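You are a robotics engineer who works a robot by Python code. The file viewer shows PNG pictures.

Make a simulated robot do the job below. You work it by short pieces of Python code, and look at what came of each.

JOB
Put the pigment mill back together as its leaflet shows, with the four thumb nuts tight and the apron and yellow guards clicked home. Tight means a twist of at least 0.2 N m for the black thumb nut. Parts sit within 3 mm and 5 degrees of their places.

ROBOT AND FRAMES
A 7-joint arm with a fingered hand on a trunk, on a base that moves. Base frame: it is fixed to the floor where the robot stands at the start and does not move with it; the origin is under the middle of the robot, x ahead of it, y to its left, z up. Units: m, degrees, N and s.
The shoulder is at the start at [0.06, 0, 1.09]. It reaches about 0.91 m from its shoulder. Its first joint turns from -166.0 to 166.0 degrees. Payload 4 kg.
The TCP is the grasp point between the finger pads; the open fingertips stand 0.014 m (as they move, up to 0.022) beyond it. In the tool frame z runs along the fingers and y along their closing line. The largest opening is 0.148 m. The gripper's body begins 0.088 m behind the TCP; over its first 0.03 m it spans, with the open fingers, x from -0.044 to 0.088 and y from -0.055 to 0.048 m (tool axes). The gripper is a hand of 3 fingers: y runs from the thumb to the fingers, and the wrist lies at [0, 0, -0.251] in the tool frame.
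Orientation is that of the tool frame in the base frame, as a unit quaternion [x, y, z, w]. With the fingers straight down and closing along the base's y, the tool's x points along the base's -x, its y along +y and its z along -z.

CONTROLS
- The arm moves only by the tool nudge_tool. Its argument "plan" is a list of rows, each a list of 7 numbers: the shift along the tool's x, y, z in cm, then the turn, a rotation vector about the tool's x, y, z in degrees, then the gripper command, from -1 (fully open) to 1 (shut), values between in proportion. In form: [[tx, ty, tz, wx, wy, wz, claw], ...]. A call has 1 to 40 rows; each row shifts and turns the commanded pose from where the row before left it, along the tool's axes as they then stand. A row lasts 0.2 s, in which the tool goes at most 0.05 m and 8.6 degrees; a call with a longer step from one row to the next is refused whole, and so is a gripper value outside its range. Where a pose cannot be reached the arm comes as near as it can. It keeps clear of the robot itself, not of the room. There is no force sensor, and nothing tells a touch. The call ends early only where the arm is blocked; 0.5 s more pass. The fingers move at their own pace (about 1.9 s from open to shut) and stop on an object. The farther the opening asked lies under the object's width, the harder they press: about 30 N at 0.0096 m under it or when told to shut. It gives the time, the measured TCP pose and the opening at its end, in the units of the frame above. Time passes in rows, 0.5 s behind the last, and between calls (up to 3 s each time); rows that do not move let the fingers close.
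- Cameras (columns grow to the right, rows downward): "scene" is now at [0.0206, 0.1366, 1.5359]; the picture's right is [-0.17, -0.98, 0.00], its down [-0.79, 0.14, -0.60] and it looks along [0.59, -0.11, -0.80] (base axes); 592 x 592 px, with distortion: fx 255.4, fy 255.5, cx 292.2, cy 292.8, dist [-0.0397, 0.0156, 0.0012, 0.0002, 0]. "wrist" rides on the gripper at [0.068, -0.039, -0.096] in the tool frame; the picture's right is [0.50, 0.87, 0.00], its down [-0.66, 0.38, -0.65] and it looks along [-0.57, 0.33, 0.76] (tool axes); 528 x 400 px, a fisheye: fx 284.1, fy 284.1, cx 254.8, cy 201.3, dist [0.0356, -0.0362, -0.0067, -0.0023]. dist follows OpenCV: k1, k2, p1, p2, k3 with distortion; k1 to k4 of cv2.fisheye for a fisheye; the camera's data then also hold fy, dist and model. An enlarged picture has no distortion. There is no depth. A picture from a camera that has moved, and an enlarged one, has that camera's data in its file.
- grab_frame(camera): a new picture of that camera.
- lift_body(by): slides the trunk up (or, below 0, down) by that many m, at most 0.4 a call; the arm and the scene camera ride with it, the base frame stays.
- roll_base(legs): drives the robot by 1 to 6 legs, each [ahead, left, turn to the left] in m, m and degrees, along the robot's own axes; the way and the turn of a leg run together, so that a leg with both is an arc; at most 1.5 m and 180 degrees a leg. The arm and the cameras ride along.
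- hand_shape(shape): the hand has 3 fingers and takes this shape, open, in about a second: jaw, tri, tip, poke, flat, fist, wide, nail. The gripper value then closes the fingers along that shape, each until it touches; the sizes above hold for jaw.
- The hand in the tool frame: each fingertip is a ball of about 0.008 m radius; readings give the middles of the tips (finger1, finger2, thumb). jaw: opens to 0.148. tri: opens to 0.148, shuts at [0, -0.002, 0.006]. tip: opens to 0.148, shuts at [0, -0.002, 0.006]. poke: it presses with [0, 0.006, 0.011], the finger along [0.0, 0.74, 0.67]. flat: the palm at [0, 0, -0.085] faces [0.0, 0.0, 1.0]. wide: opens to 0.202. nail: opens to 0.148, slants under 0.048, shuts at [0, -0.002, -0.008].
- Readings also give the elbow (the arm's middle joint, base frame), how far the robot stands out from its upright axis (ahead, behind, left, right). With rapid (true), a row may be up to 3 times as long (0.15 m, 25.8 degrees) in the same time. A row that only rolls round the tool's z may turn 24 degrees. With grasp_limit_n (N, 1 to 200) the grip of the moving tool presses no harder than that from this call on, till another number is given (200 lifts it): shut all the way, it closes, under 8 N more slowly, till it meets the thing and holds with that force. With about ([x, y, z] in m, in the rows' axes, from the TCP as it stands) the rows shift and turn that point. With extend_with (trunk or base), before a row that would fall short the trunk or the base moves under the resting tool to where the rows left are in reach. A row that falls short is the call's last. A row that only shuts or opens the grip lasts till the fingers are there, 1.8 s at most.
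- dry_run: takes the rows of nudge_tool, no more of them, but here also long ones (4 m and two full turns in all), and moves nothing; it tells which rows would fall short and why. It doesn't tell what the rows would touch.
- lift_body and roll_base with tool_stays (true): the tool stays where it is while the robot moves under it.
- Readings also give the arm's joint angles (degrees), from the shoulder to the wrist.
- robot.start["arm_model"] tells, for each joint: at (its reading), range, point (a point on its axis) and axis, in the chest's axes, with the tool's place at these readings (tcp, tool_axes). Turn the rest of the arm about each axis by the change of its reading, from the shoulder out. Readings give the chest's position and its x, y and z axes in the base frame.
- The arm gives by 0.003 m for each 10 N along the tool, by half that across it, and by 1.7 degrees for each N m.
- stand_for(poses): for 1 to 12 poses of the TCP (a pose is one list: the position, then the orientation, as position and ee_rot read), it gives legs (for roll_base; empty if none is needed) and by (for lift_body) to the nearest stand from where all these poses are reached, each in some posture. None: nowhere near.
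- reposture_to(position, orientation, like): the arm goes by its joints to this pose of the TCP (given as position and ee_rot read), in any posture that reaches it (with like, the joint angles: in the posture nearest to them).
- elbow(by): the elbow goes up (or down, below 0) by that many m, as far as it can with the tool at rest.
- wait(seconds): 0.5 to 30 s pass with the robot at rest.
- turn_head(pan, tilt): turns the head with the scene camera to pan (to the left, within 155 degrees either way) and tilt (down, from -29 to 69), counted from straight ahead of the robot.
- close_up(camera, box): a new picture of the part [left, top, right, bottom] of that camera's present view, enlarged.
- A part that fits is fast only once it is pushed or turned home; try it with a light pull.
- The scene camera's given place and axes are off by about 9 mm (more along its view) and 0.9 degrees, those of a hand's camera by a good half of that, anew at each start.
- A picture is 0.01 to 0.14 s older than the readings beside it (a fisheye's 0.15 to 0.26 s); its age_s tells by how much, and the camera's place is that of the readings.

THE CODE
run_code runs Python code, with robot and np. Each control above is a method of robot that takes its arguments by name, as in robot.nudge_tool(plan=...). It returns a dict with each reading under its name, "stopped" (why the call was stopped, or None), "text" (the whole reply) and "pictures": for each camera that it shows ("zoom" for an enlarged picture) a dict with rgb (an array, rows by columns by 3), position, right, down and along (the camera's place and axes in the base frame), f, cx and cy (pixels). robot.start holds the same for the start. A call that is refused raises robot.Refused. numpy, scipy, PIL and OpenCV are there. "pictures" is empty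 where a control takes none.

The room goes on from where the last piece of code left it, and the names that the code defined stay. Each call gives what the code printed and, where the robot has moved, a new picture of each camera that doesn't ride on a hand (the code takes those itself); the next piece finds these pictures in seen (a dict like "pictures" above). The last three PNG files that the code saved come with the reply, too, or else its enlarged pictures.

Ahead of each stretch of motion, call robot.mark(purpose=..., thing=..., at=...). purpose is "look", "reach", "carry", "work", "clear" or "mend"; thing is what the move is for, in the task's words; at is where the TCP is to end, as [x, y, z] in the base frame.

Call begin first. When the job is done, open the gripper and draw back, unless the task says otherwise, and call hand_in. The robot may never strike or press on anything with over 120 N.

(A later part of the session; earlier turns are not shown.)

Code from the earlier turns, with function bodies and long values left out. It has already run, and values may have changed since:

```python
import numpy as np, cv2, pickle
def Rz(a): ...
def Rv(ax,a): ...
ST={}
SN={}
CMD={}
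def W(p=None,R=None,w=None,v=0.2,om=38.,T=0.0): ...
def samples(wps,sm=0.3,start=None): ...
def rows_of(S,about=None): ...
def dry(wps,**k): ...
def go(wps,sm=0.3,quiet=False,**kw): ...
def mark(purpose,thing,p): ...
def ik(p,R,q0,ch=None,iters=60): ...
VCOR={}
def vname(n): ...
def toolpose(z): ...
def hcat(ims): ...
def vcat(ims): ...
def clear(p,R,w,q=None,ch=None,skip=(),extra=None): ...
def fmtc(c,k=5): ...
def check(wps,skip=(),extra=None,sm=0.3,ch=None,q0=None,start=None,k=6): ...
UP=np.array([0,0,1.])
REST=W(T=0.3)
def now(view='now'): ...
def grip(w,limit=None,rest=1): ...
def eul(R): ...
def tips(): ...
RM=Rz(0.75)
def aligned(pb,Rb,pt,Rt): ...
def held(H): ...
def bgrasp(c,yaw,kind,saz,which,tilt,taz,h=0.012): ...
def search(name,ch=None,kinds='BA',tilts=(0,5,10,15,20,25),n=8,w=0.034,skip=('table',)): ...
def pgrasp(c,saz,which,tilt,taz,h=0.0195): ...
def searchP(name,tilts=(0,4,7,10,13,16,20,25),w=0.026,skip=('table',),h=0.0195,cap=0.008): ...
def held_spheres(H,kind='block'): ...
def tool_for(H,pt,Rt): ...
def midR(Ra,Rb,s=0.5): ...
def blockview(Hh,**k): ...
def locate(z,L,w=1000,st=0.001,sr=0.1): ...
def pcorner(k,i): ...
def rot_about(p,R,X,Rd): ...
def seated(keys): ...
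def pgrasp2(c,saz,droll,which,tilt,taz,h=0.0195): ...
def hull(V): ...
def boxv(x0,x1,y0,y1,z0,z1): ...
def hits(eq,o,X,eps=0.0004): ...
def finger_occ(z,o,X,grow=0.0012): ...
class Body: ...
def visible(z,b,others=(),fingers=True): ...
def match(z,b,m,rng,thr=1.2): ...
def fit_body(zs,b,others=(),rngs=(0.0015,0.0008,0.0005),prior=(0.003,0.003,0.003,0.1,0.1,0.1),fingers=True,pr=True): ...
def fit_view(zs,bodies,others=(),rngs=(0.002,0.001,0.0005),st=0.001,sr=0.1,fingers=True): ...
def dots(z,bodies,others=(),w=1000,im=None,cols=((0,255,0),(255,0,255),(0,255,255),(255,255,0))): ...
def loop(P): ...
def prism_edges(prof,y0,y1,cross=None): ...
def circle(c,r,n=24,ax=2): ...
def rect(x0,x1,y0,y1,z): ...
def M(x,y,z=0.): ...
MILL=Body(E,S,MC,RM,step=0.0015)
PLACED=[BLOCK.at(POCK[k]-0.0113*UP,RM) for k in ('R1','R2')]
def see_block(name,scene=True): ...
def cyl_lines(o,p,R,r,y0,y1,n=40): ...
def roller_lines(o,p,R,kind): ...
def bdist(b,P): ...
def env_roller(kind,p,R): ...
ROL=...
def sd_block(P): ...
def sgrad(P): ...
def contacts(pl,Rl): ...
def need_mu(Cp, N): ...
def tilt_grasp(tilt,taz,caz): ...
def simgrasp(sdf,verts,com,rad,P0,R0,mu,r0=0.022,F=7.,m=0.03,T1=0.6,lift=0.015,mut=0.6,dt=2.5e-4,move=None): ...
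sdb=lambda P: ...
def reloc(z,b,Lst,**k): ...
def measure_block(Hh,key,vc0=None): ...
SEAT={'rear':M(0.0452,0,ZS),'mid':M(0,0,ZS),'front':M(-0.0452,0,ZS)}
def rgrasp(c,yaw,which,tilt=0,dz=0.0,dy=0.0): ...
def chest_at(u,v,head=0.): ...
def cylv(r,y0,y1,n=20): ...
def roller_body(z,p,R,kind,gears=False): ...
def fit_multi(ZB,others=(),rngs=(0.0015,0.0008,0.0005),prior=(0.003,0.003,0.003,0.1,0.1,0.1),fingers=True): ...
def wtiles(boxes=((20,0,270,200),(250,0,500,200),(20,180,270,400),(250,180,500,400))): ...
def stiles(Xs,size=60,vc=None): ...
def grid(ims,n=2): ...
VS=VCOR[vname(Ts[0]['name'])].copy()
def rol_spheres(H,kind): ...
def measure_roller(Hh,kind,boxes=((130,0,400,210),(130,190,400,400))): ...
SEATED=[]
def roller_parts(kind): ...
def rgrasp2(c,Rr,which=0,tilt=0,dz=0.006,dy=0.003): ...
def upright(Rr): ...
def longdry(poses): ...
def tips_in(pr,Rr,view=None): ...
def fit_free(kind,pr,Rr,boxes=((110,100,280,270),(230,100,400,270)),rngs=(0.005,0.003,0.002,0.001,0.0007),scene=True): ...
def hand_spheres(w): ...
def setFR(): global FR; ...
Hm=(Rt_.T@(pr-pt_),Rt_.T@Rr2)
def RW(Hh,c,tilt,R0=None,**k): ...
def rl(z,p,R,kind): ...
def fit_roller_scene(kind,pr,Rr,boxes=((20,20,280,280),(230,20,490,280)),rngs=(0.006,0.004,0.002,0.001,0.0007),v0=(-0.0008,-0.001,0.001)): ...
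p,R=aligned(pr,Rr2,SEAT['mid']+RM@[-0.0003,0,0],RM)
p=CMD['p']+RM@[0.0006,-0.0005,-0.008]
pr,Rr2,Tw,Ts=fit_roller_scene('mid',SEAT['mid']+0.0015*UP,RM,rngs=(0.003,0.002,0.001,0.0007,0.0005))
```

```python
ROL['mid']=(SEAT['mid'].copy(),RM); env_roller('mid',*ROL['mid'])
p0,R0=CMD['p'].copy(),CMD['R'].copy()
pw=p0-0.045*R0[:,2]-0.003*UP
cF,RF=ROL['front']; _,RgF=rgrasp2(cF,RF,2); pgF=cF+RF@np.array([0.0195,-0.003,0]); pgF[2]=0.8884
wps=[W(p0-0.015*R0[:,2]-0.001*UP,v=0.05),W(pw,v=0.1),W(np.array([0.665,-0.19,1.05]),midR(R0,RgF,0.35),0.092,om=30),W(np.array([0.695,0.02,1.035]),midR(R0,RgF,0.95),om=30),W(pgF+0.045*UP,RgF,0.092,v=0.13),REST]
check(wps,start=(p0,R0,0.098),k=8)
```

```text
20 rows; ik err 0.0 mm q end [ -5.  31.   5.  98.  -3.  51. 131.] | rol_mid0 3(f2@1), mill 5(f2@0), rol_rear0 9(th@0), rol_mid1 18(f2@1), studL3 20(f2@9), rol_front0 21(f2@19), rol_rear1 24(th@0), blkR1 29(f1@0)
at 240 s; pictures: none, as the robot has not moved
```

```python
mark('clear','middle roller',pw)
r=grip(0.098,rest=0)
go([W(p0-0.015*R0[:,2]-0.001*UP,v=0.05),W(pw,v=0.1),REST],quiet=True)
pr,Rr2,Tw,Ts=fit_roller_scene('mid',SEAT['mid'],RM,rngs=(0.003,0.002,0.001,0.0007,0.0005),v0=(0,0,0))
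```

```text
t 241.5 width 0.0978 r [0.0566 0.0578 0.0571] z [0.0052 0.006  0.0058] None
err mm [-0.6861 -0.9977  1.4082] deg [-0.1255  0.0474 -0.1374]
exact-cmd mm [-0.38 -0.87 -0.17] deg [-0.16 -0.09 -0.14]
view w82 n 1140 shift mm [ 0.88  0.47 -0.48] deg [ 0.02  0.09 -0.04] cost 0.33
fit: n [129, 150, 252, 16] moved mm [ 0.44 -0.55 -0.66] deg [-0.09 -0.   -0.01] sd [0.07 0.05 0.11] [0.1  0.06 0.07] cost 0.53
fit: n [122, 139, 234, 16] moved mm [-0.05 -0.06  0.09] deg [ 0.07 -0.    0.08] sd [0.07 0.05 0.11] [0.09 0.06 0.07] cost 0.48
shaft at left / middle / right [array([ 0.3, 74.6, -0.6]), array([ 0.4, -0.6, -0.6]), array([  0.5, -75.8,  -0.5])]
at 243 s; pictures: scene, a.png
```

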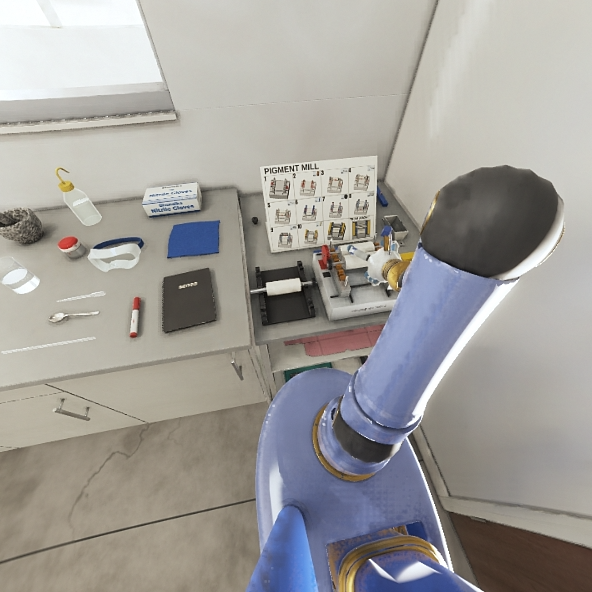

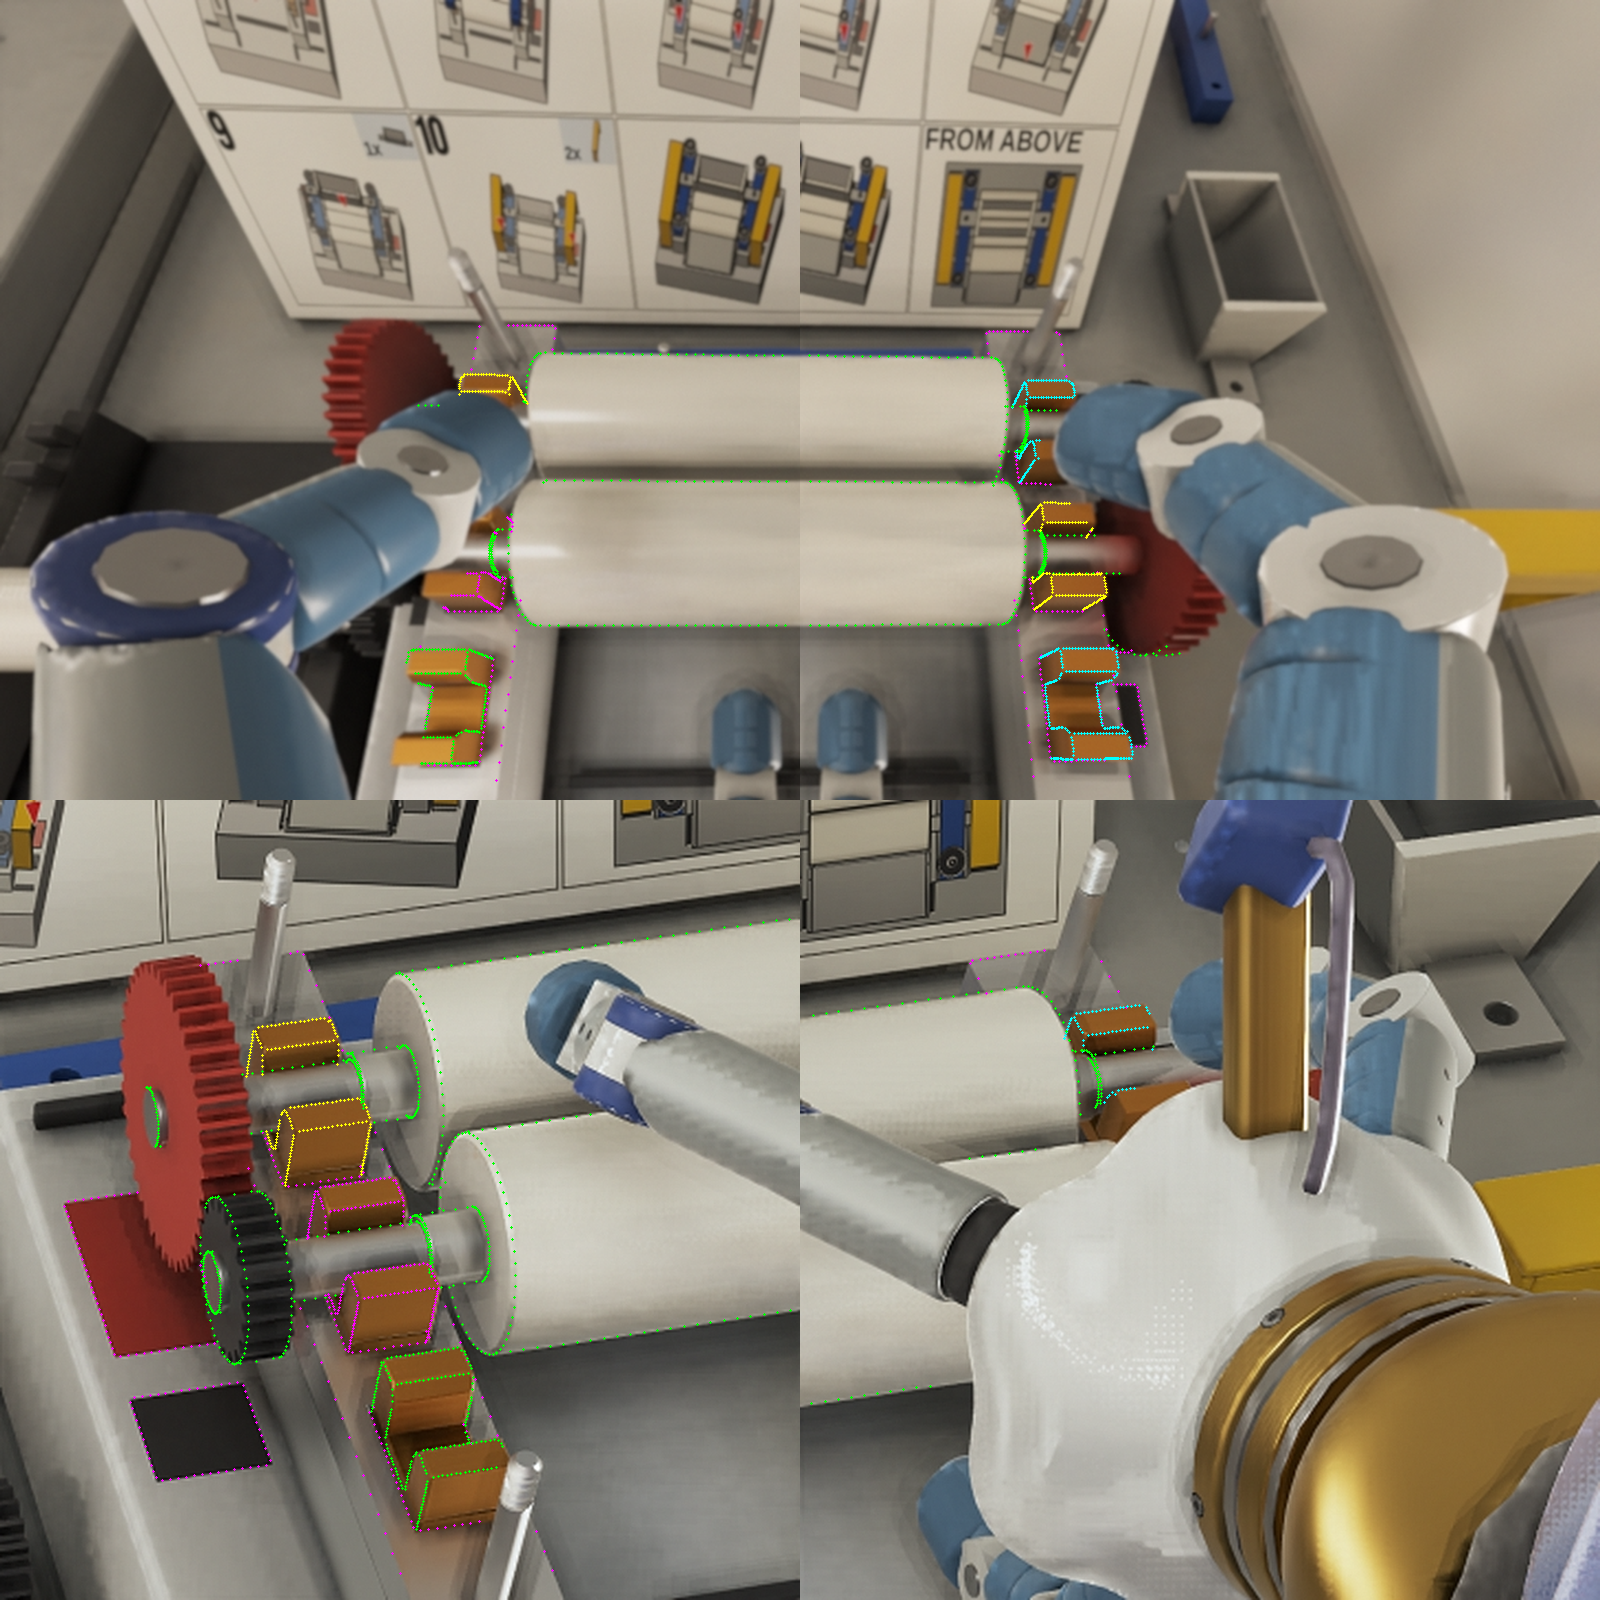

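```python
SEATED.append('mid')
Ts=stiles([cF+[0,0.06,0],cF+[0,-0.06,0]],50,VS)
pf,Rf=fit_multi([(z,roller_body(z,cF,RF,'front')) for z in Ts],[],prior=(0.003,0.003,0.0002,0.01,0.001,0.03),rngs=(0.003,0.001,0.0007),fingers=False); print(pf,eul(Rf))
Hf=(Hm[0]+Hm[1]@np.array([0,-0.007,0]),Hm[1])
for tilt in (55,58):
    p,R=tool_for(Hf,SEAT['front'],RM@Rv([0,1,0],-tilt))
    longdry([(np.array([0.665,-0.19,1.05]),midR(CMD['R'],RgF,0.35)),(np.array([0.695,0.02,1.035]),RgF),(pgF,RgF),(pgF+0.15*UP,midR(RgF,R,0.3)),(p+0.08*UP,midR(RgF,R,0.9)),(p+0.03*UP,R),(p,R),(p-0.04*R[:,2],R)])
    q,e=ik(p,R,ST['joint angles']); print(q.round(0),e,fmtc(clear(p,R,0,q,skip=('rol_front',)),6)); print('   open',fmtc(clear(p,R,0.098,q,skip=('rol_front',)),6))
    q,e=ik(p-0.04*R[:,2],R,q); print(q.round(0),e)
```

```text
fit: n [297, 207] moved mm [ 0.2   0.41 -0.17] deg [-0.29 -0.   -0.3 ] sd [0.13 0.03 0.17] [0.11 0.06 0.09] cost 0.32
[0.6839 0.0588 0.89  ] [-0.29  0.    0.55]
every row is in reach
fingertips at the last pose, as now bent (base frame): [[0.683, -0.107, 1.026], [0.625, -0.07, 0.955], [0.663, -0.011, 1.025]]
[ 30.  14.  -8. 142. 125.  40. -35.] 1.4779188562284436e-06 rol_mid0 -3(th), rol_mid1 12(th), mill 13(f2), studR3 38(f1), rol_rear0 39(th), studL3 41(th)
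   open mill 5(f2), rol_mid0 8(th), rol_mid1 23(th), blkR2 27(f1), blkL2 29(th), blkR3 33(f1)
[ 33.   7.  -9. 146. 116.  39. -29.] 9.254330159617055e-07
every row is in reach
fingertips at the last pose, as now bent (base frame): [[0.68, -0.107, 1.026], [0.625, -0.069, 0.952], [0.66, -0.011, 1.025]]
[ 31.  16.  -9. 143. 128.  45. -39.] 8.537731607740418e-06 rol_mid0 -1(th), mill 13(f2), rol_mid1 14(th), studR3 37(f1), studL3 40(th), rol_rear0 40(th)
   open mill 4(f2), rol_mid0 10(th), rol_mid1 25(th), blkR2 29(f1), blkL2 30(th), blkR3 34(f1)
[ 34.   9. -10. 147. 120.  44. -34.] 0.003820530128984525
at 243 s; pictures: scene, 793_zoom.png, 794_zoom.png
```

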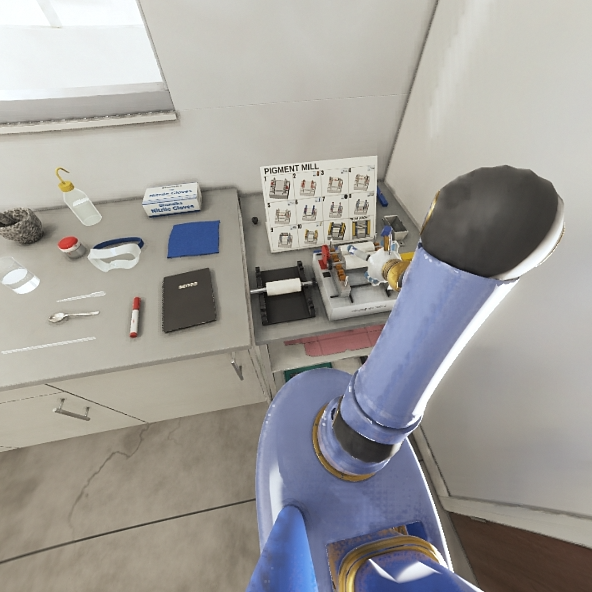

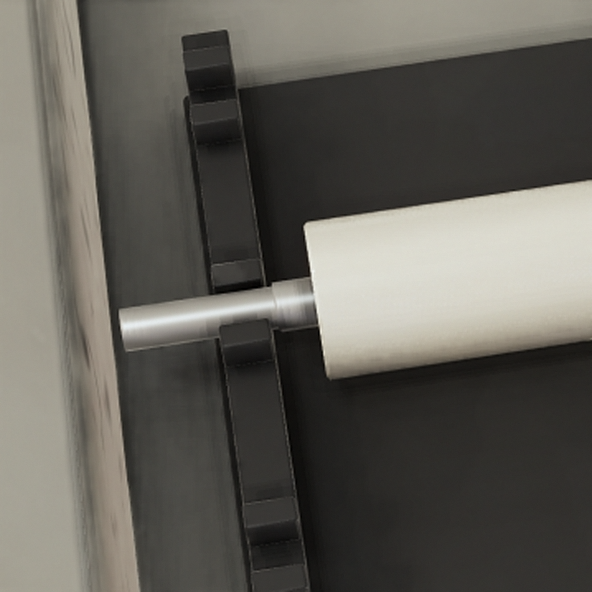

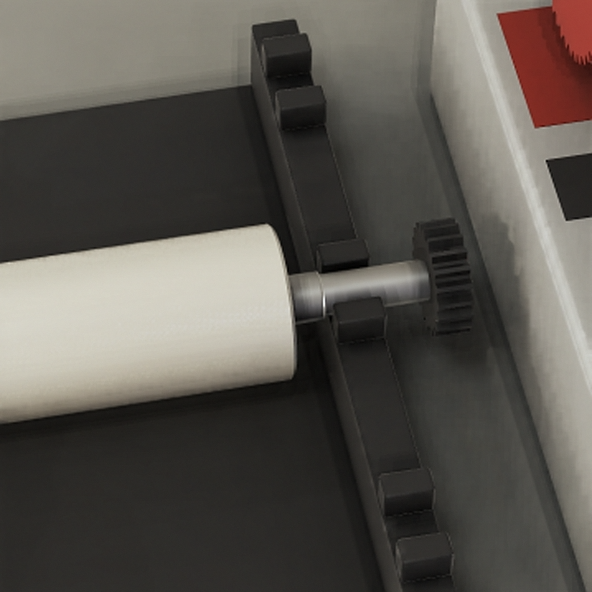

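```python
cF=np.array([0.6838,0.0586,0.8900]); RF=Rz(0.8); ROL['front']=(cF,RF); env_roller('front',cF,RF)
_,RgF=rgrasp2(cF,RF,2); pgF=cF+RF@np.array([0.021,-0.003,0]); pgF[2]=0.8888
R0=CMD['R'].copy()
wps=[W(np.array([0.665,-0.19,1.055]),midR(R0,RgF,0.3),0.098,om=30),W(np.array([0.697,0.025,1.04]),midR(R0,RgF,0.93),om=30),W(pgF+0.045*UP,RgF,0.098,v=0.15),W(pgF,v=0.07)]
check(wps)
mark('reach','front roller',pgF)
go(wps,quiet=True)
r=grip(0.0,limit=45,rest=1); print(ST['fingertips'])
pr,Rr2,n=fit_free('front',cF,RF,boxes=((60,60,280,300),(230,60,450,300)),rngs=(0.005,0.003,0.002,0.001,0.0007))
```

```text
18 rows; ik err 0.0 mm q end [ -4.  36.   6.  99.  -5.  45. 132.] | rack-1 5(f1@18), rol_front0 6(f2@17), rack1 11(th@18), studL3 19(f2@6), rol_mid0 19(f2@0), rol_front1 21(f2@17)
err mm [ 0.1698 -0.4365  0.9   ] deg [-0.402  -0.0953 -0.1321]
t 250.9 width 0.0183 r [0.0078 0.0497 0.0095] z [0.0067 0.0062 0.0068] None
[[0.0069, 0.0036, 0.0067], [-0.0427, 0.0255, 0.0062], [-0.0003, -0.0095, 0.0068]]
exact-cmd mm [ 1.42  1.08 -0.36] deg [-0.3  -0.27 -0.08]
fit: n [61, 22, 291, 188] moved mm [ 0.23  0.26 -0.05] deg [-0.12  0.   -0.16] sd [0.04 0.03 0.04] [0.04 0.06 0.04] cost 0.49
fit: n [45, 22, 277, 178] moved mm [ 0.02 -0.1  -0.02] deg [ 0.02 -0.    0.02] sd [0.04 0.03 0.04] [0.04 0.06 0.04] cost 0.45
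[0.6841 0.0588 0.8899] [-0.1   0.    0.66]
tips in roller frame mm [[26.4, -8.6, -8.1], [-27.5, -2.8, -7.9], [26.7, 6.3, -8.3]] dist [27.6 28.6 28. ] angle [-17. -16. -17.]
at 251 s; pictures: scene, a.png
```

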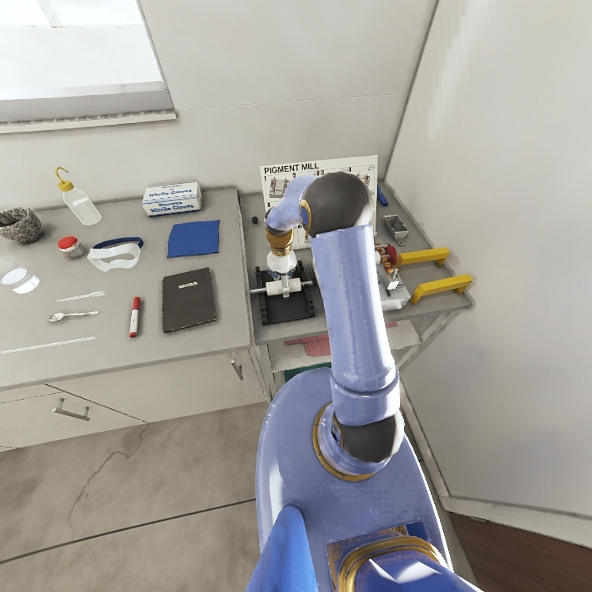

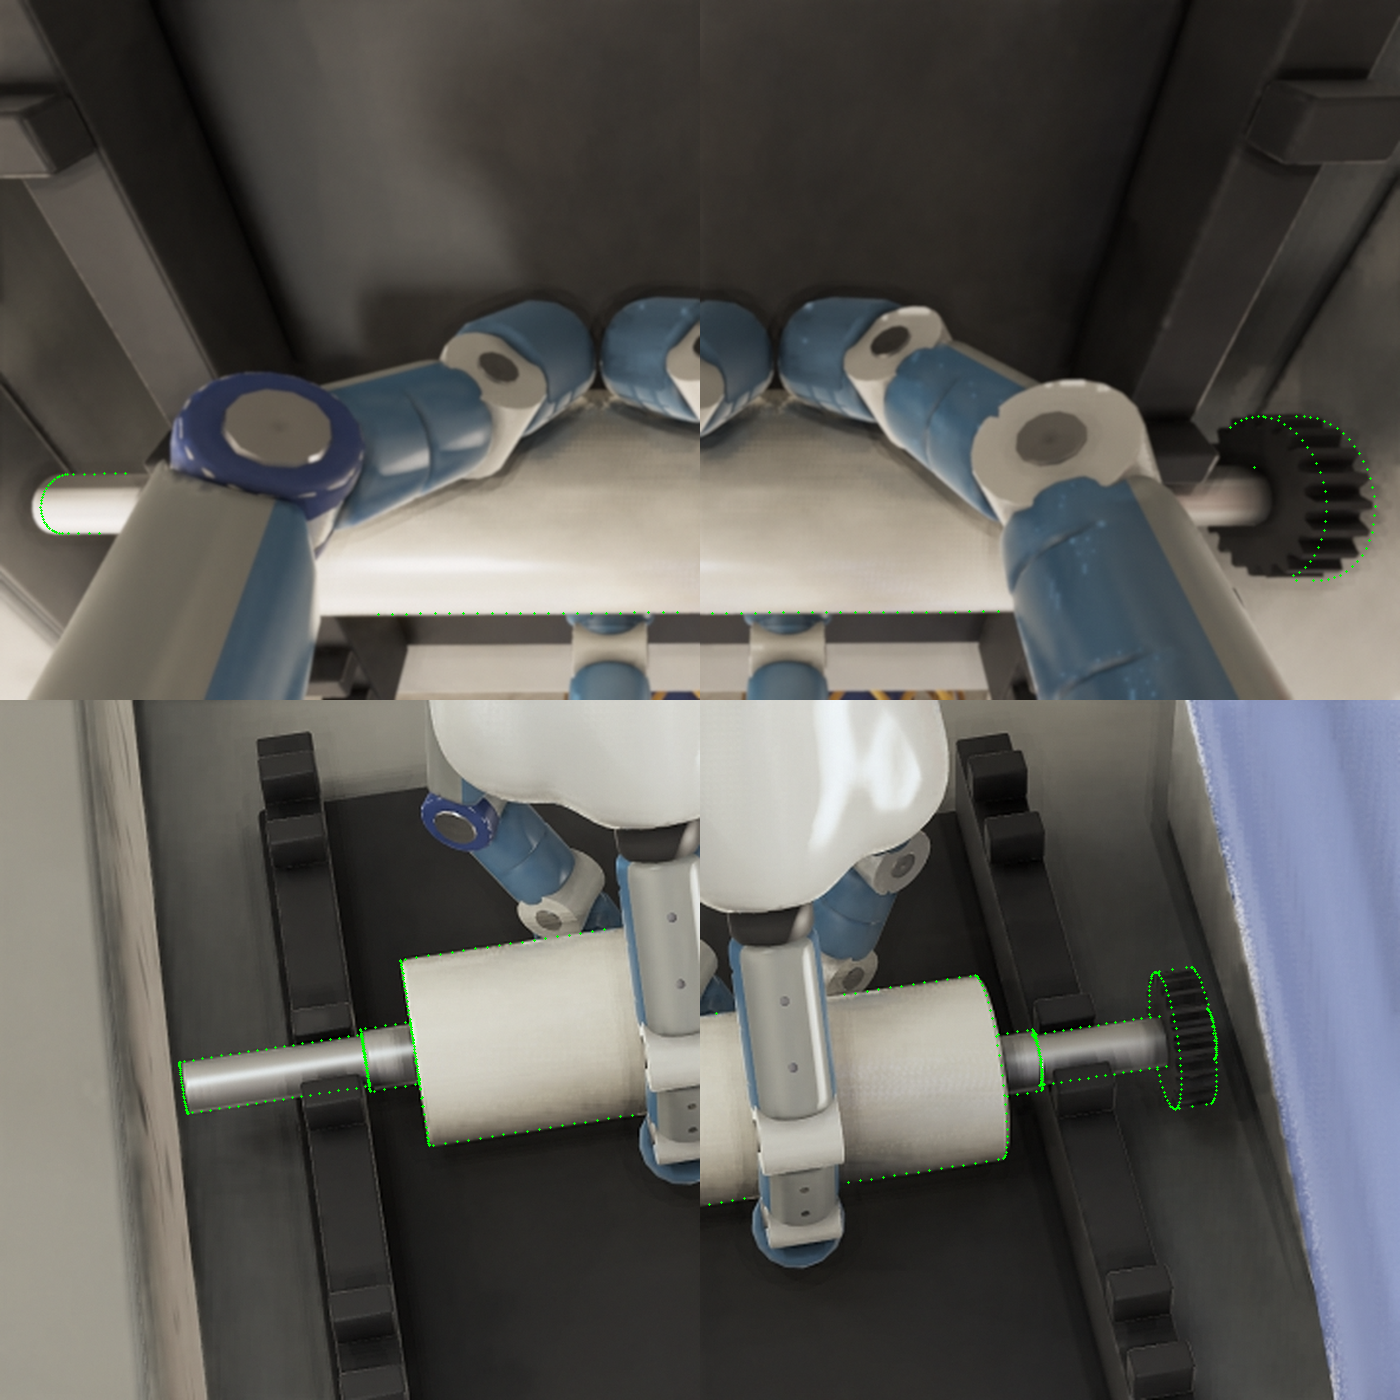

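```python
TILT=57
mark('carry','front roller',tool_for(Hf,SEAT['front'],RM@Rv([0,1,0],-TILT))[0])
go([W(CMD['p']+0.022*UP,v=0.04),REST],quiet=True); print(ST['fingertips'],ST['width'])
pr,Rr2,n=fit_free('front',pr+[0,0,0.023],Rr2,boxes=((60,60,280,300),(230,60,450,300)),rngs=(0.007,0.004,0.002,0.001,0.0007))
setFR(); pt_,Rt_=toolpose(SN[n]); Hf=(Rt_.T@(pr-pt_),Rt_.T@Rr2); print(Hf); env_roller('front',None,None)
wps=[RW(Hf,[0.682,0.058,0.975],6,v=0.14,om=22),RW(Hf,[0.66,0.03,1.04],22,v=0.14,om=22),RW(Hf,[0.642,-0.175,1.04],50,v=0.15,om=22),RW(Hf,SEAT['front']+[-0.002,0,0.03],TILT,v=0.08,om=22),REST]
check(wps,extra=rol_spheres(Hf,'front'),k=8); dry(wps)
```

```text
err mm [-0.0063 -0.2986 -0.8   ] deg [-0.2946 -0.1352 -0.1321]
[[0.0058, 0.0022, 0.0069], [-0.0398, 0.0227, 0.0057], [-0.0003, -0.0063, 0.0047]] 0.0192
exact-cmd mm [-0.2  -0.01 -1.07] deg [-0.22 -0.2  -0.15]
fit: n [56, 24, 290, 189] moved mm [-0.12 -1.58 -0.48] deg [ 0.63 -0.   -0.8 ] sd [0.07 0.03 0.08] [0.06 0.06 0.05] cost 0.57
fit: n [20, 12, 287, 179] moved mm [ 0.07  0.02 -0.08] deg [-0.01 -0.   -0.01] sd [0.06 0.03 0.07] [0.06 0.06 0.05] cost 0.44
[0.684  0.0572 0.9124] [ 0.52  0.   -0.15]
tips in roller frame mm [[24.7, -6.1, -9.4], [-25.2, -1.8, -8.5], [23.5, 4.3, -7.4]] dist [26.4 26.5 24.6] angle [-21. -19. -17.]
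(array([-0.0186,  0.009 , -0.0027]), array([[ 0.8728, -0.4879,  0.0093],
       [-0.488 , -0.8728,  0.0096],
       [ 0.0035, -0.0129, -0.9999]]))
19 rows; ik err 0.0 mm q end [  9.  11. -32. 143. 120.  43. -29.] | rol_mid3 8(held@18), rol_mid0 12(held@18), rack-1 12(held@0), mill 14(held@0), rack1 14(held@0), blkR3 17(held@18), blkL3 18(held@18), studL3 18(f2@12)
19 rows: every row is in reach
fingertips at the last pose, as now bent (base frame): [[0.686, -0.06, 1.011], [0.659, -0.063, 0.969], [0.683, -0.051, 1.011]]
at 252 s; pictures: scene, a.png
```

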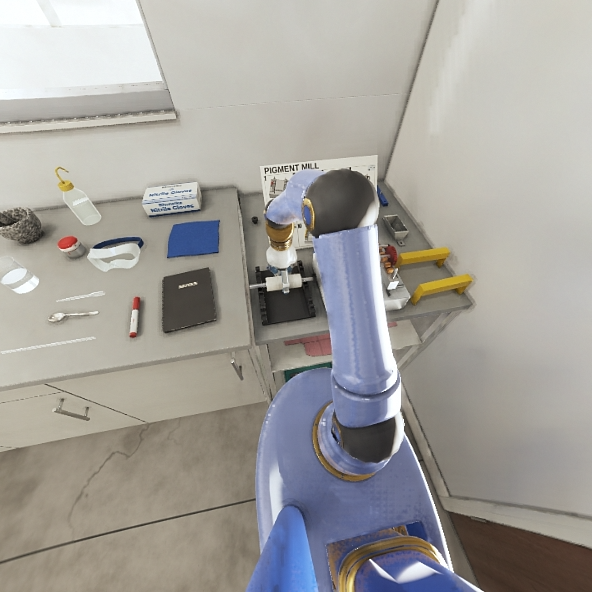

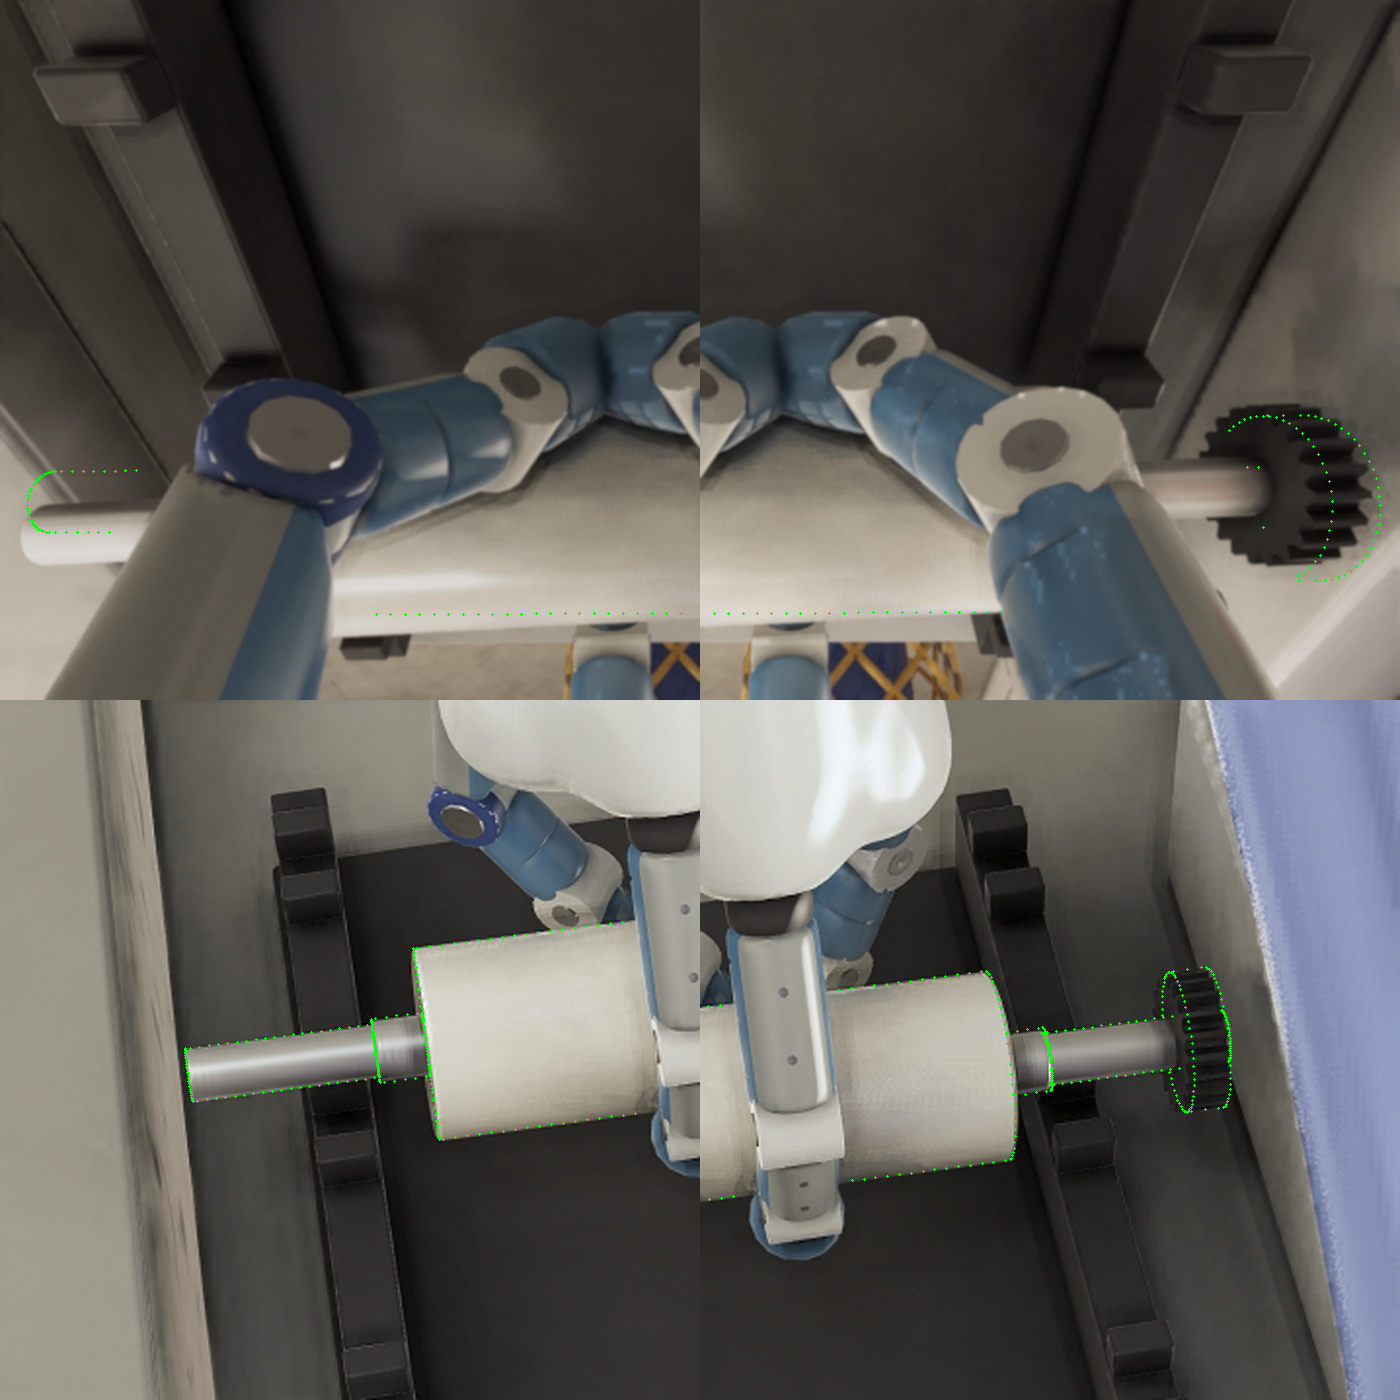

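```python
pr,Rr2,n=fit_free('front',pr+[-0.001,0,0.0015],Rz(1.2)@Rv([1,0,0],2.3),boxes=((60,60,280,300),(230,60,450,300)),rngs=(0.003,0.002,0.0015,0.001,0.0007))
pt_,Rt_=toolpose(SN[n]); Hf=(Rt_.T@(pr-pt_),Rt_.T@Rr2); print(Hf)
```

```text
exact-cmd mm [-0.2  -0.01 -1.07] deg [-0.22 -0.2  -0.15]
fit: n [63, 24, 284, 181] moved mm [-0.03  0.09 -0.18] deg [0.18 0.   0.17] sd [0.04 0.03 0.04] [0.04 0.06 0.03] cost 0.39
fit: n [62, 22, 284, 181] moved mm [-0.   -0.02 -0.  ] deg [ 0.01 -0.    0.01] sd [0.04 0.03 0.04] [0.04 0.06 0.03] cost 0.38
[0.683  0.0573 0.9137] [2.49 0.   1.37]
tips in roller frame mm [[25.5, -7.2, -10.5], [-24.2, -1.5, -9.7], [24.6, 3.3, -8.8]] dist [27.6 26.  26.1] angle [-22. -22. -20.]
(array([-0.0196,  0.0094, -0.004 ]), array([[ 0.8596, -0.5103,  0.027 ],
       [-0.511 , -0.8587,  0.0389],
       [ 0.0033, -0.0473, -0.9989]]))
at 252 s; pictures: a.png
```

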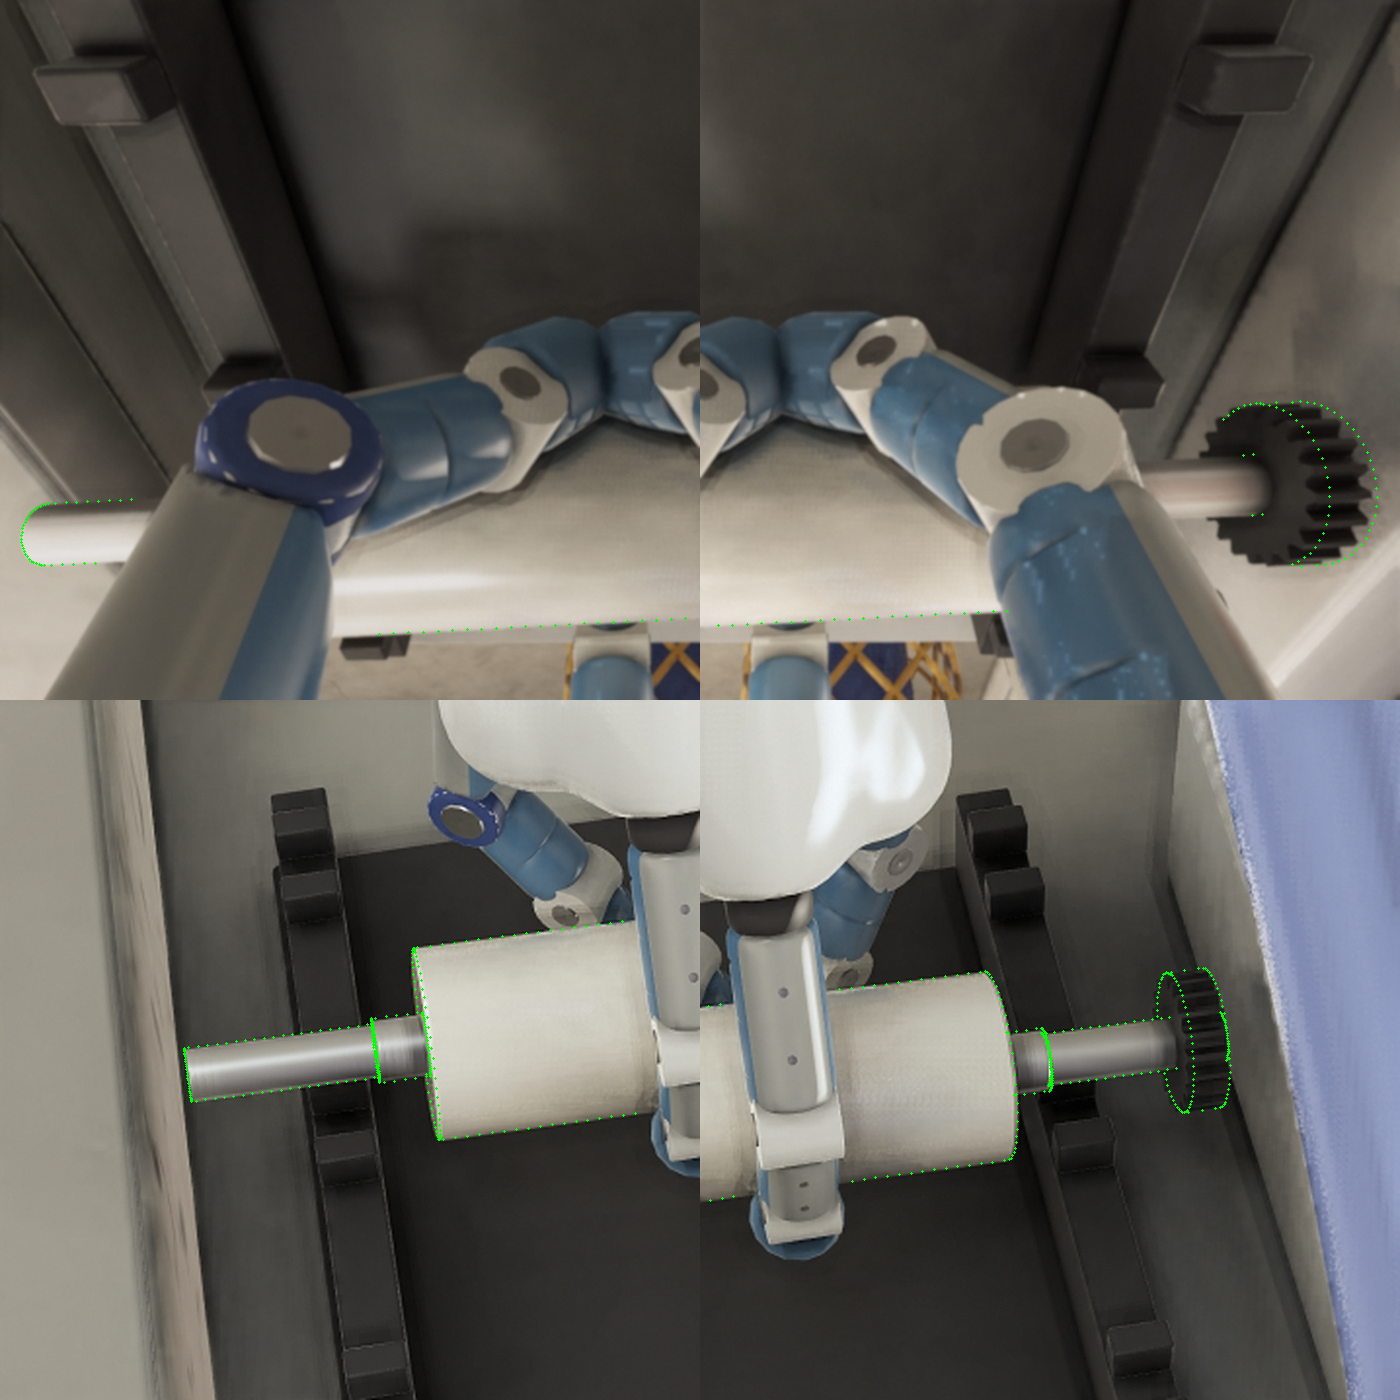

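```python
wps=[RW(Hf,[0.682,0.058,0.98],6,v=0.14,om=22),RW(Hf,[0.66,0.03,1.045],22,v=0.14,om=22),RW(Hf,[0.642,-0.175,1.045],50,v=0.15,om=22),RW(Hf,SEAT['front']+[-0.002,0,0.036],TILT,v=0.08,om=22),REST]
go(wps); print(ST['fingertips'])
pr,Rr2=held(Hf); Rr2=upright(Rr2)
pr,Rr2,Tw,Ts=fit_roller_scene('front',pr,Rr2,v0=(0,-0.0005,0))
tips_in(pr,Rr2,vname(Tw[0]['name']))
```

```text
err mm [-0.0978 -0.0597 -1.3486] deg [-0.2821 -0.0206 -0.0104]
t 256.3 stopped None p [ 0.6556 -0.192   1.0164] z [ 0.8403 -0.0391 -0.5407] y [-0.2997 -0.8647 -0.4032] w 0.0195 jaw
  q [-6.1, 10.5, -45.5, 143.2, 122.7, 41.8, -26.4] elbow [ 0.3178 -0.0359  1.4158] tips [[0.0031, 0.0028, 0.0064], [-0.0403, 0.0233, 0.006], [0.0, -0.0052, 0.0036]]
[[0.0031, 0.0028, 0.0064], [-0.0403, 0.0233, 0.006], [0.0, -0.0052, 0.0036]]
exact-cmd mm [ 0.44  0.42 -0.33] deg [-0.17  0.06 -0.02]
view w86 n 995 shift mm [-0.39 -0.02  0.54] deg [-0.    0.09 -0.26] cost 0.36
fit: n [67, 20, 291] moved mm [-1.39  1.27 -1.42] deg [ 3.1   0.   -0.62] sd [0.06 0.05 0.15] [0.11 0.06 0.06] cost 0.57
fit: n [64, 20, 287] moved mm [-0.01 -0.02 -0.01] deg [ 0.07 -0.    0.02] sd [0.06 0.05 0.15] [0.11 0.06 0.06] cost 0.53
shaft at left / middle / right [array([-2.6, 76.4, 38.7]), array([-3.4,  1.3, 34.6]), array([ -4.2, -73.8,  30.4])]
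tips in roller frame mm [[22.4, -6.7, 15.7], [-3.8, -4.6, -24.4], [21.1, 2.0, 17.7]] dist [27.4 24.7 27.6] angle [ 35. -81.  40.]
at 256 s; pictures: scene, a.png
```

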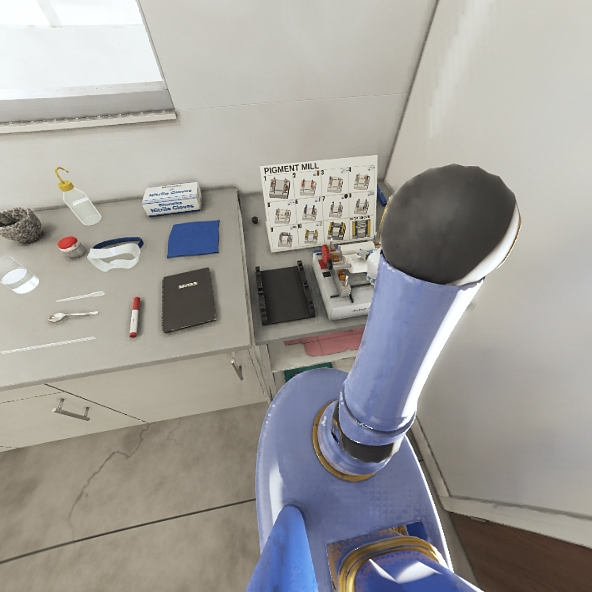

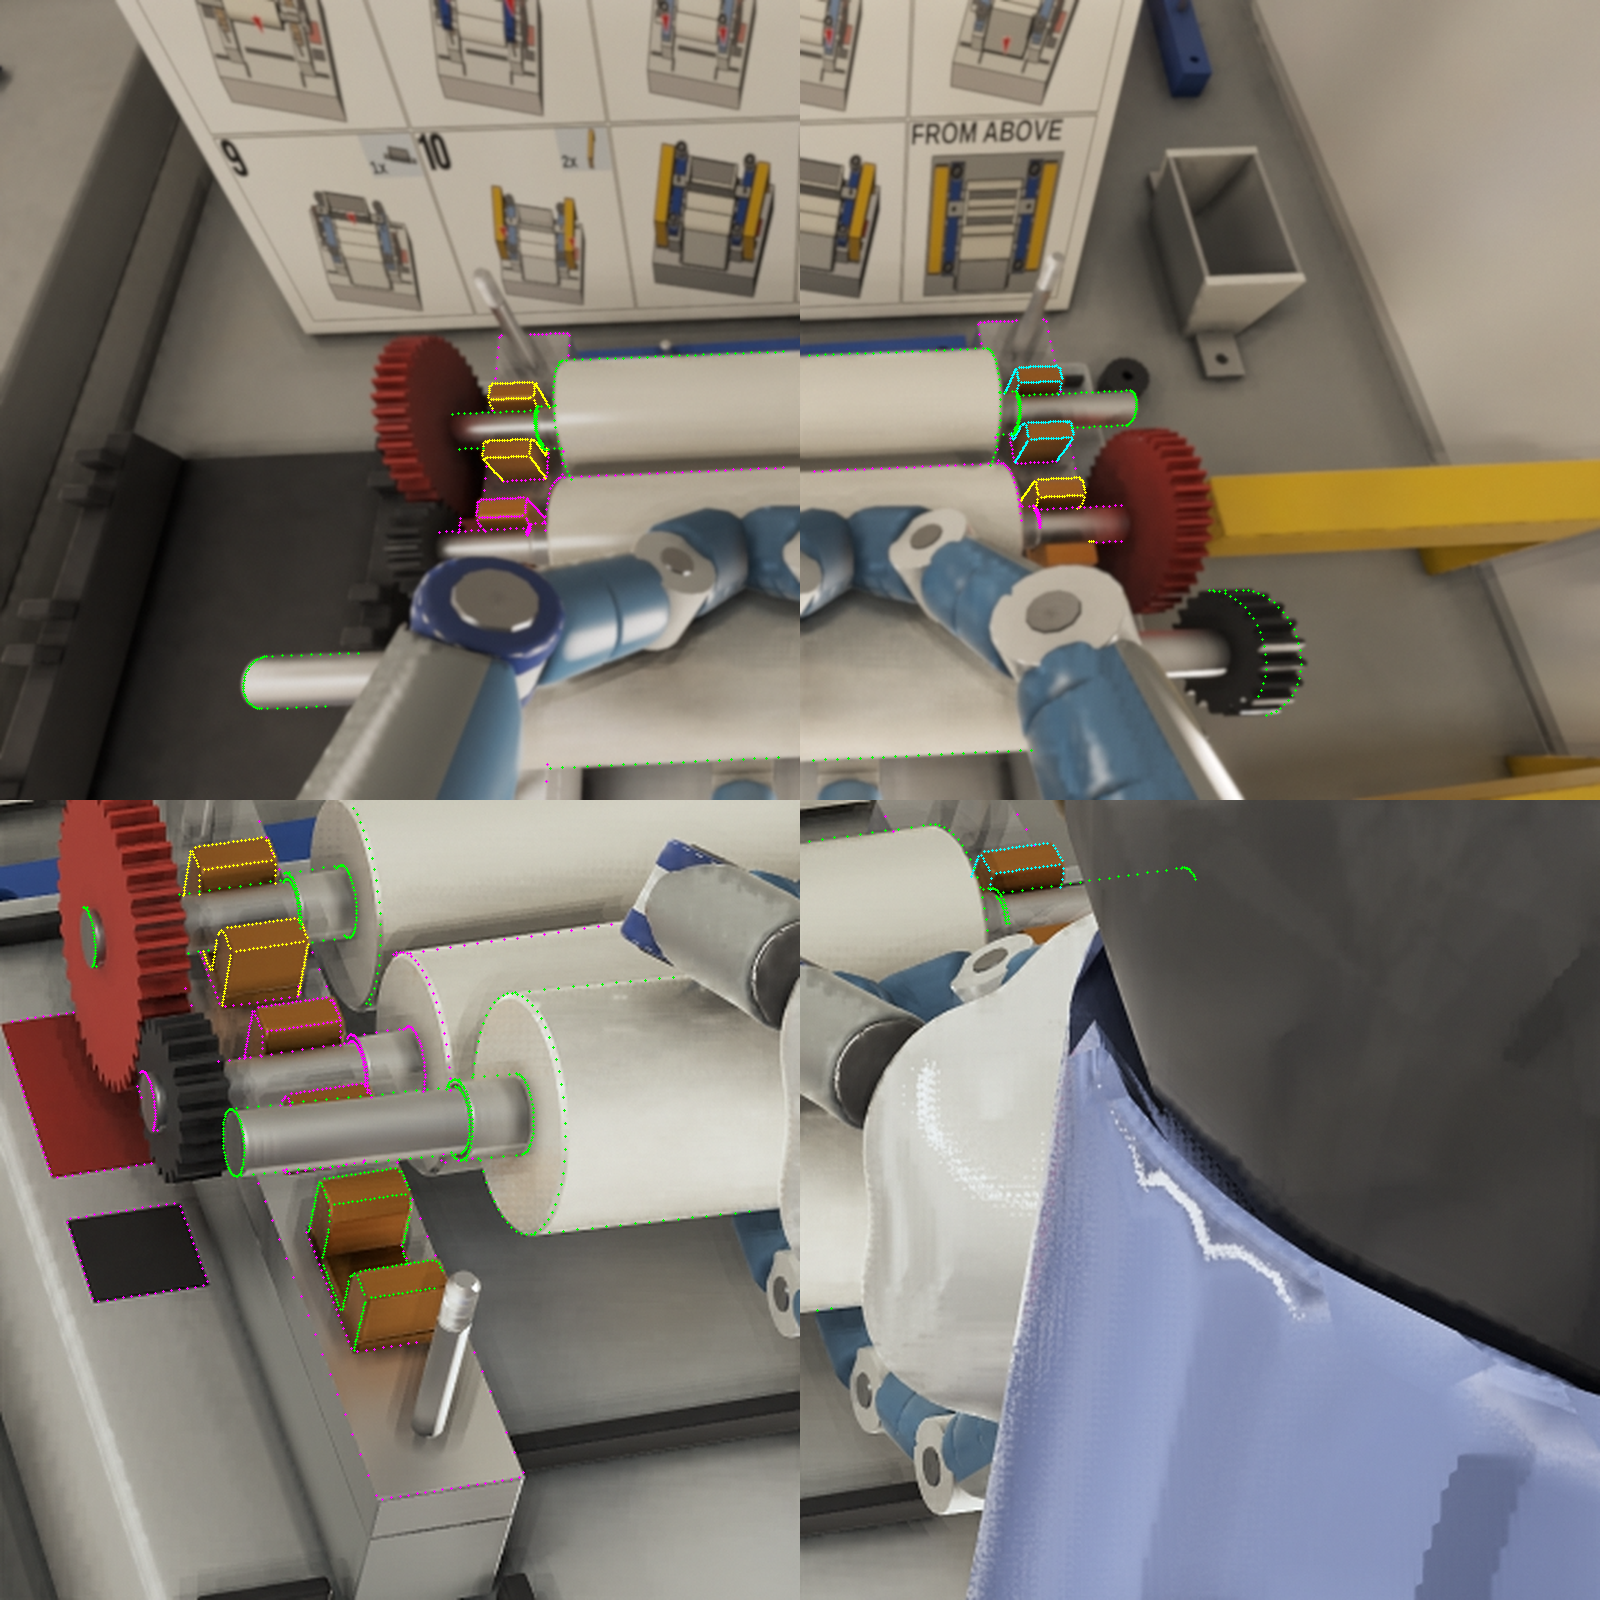

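```python
p,R=aligned(pr,Rr2,SEAT['front']+RM@[0.0,-0.0002,0],RM)
wps=[W(p+0.024*UP,R,v=0.03,om=6),W(p+0.009*UP,v=0.025),REST]
r=robot.dry_run(plan=rows_of(samples(wps+[W(p)]))); print(r['text'])
if 'every row is in reach' in r['text']:
    go(wps,quiet=True); print(ST['fingertips'],ST['joint angles'])
    pr,Rr2,Tw,Ts=fit_roller_scene('front',SEAT['front']+0.009*UP,RM,rngs=(0.004,0.003,0.002,0.001,0.0007),v0=(0,-0.0005,0))
    tips_in(pr,Rr2,vname(Tw[0]['name']))
```

```text
every row is in reach
fingertips at the last pose, as now bent (base frame): [[0.691, -0.061, 0.982], [0.664, -0.063, 0.94], [0.688, -0.052, 0.982]]
err mm [1.1698 0.2176 0.1754] deg [-0.245  -0.0389 -0.2299]
[[0.0031, 0.0028, 0.0064], [-0.0403, 0.0233, 0.006], [0.0, -0.0052, 0.0036]] [-6.2, 17.1, -45.0, 144.2, 130.3, 47.5, -34.2]
exact-cmd mm [ 0.91 -0.62  0.12] deg [-0.27 -0.14 -0.22]
view w87 n 1108 shift mm [-0.53  1.01  0.3 ] deg [-0.1  -0.12 -0.08] cost 0.42
fit: n [67, 20, 280] moved mm [ 0.34 -0.15  1.11] deg [-0.14  0.   -0.47] sd [0.06 0.04 0.21] [0.13 0.06 0.05] cost 0.52
fit: n [67, 20, 271] moved mm [-0.01 -0.12  0.18] deg [-0.01  0.   -0.  ] sd [0.06 0.04 0.19] [0.13 0.06 0.05] cost 0.4
shaft at left / middle / right [array([ 0.9, 74.9, 10.1]), array([ 0.3, -0.3, 10.3]), array([ -0.3, -75.5,  10.5])]
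tips in roller frame mm [[22.5, -6.5, 14.7], [-3.5, -4.7, -25.7], [21.1, 2.2, 16.7]] dist [26.8 25.9 26.9] angle [ 33. -82.  38.]
at 258 s; pictures: scene, a.png
```

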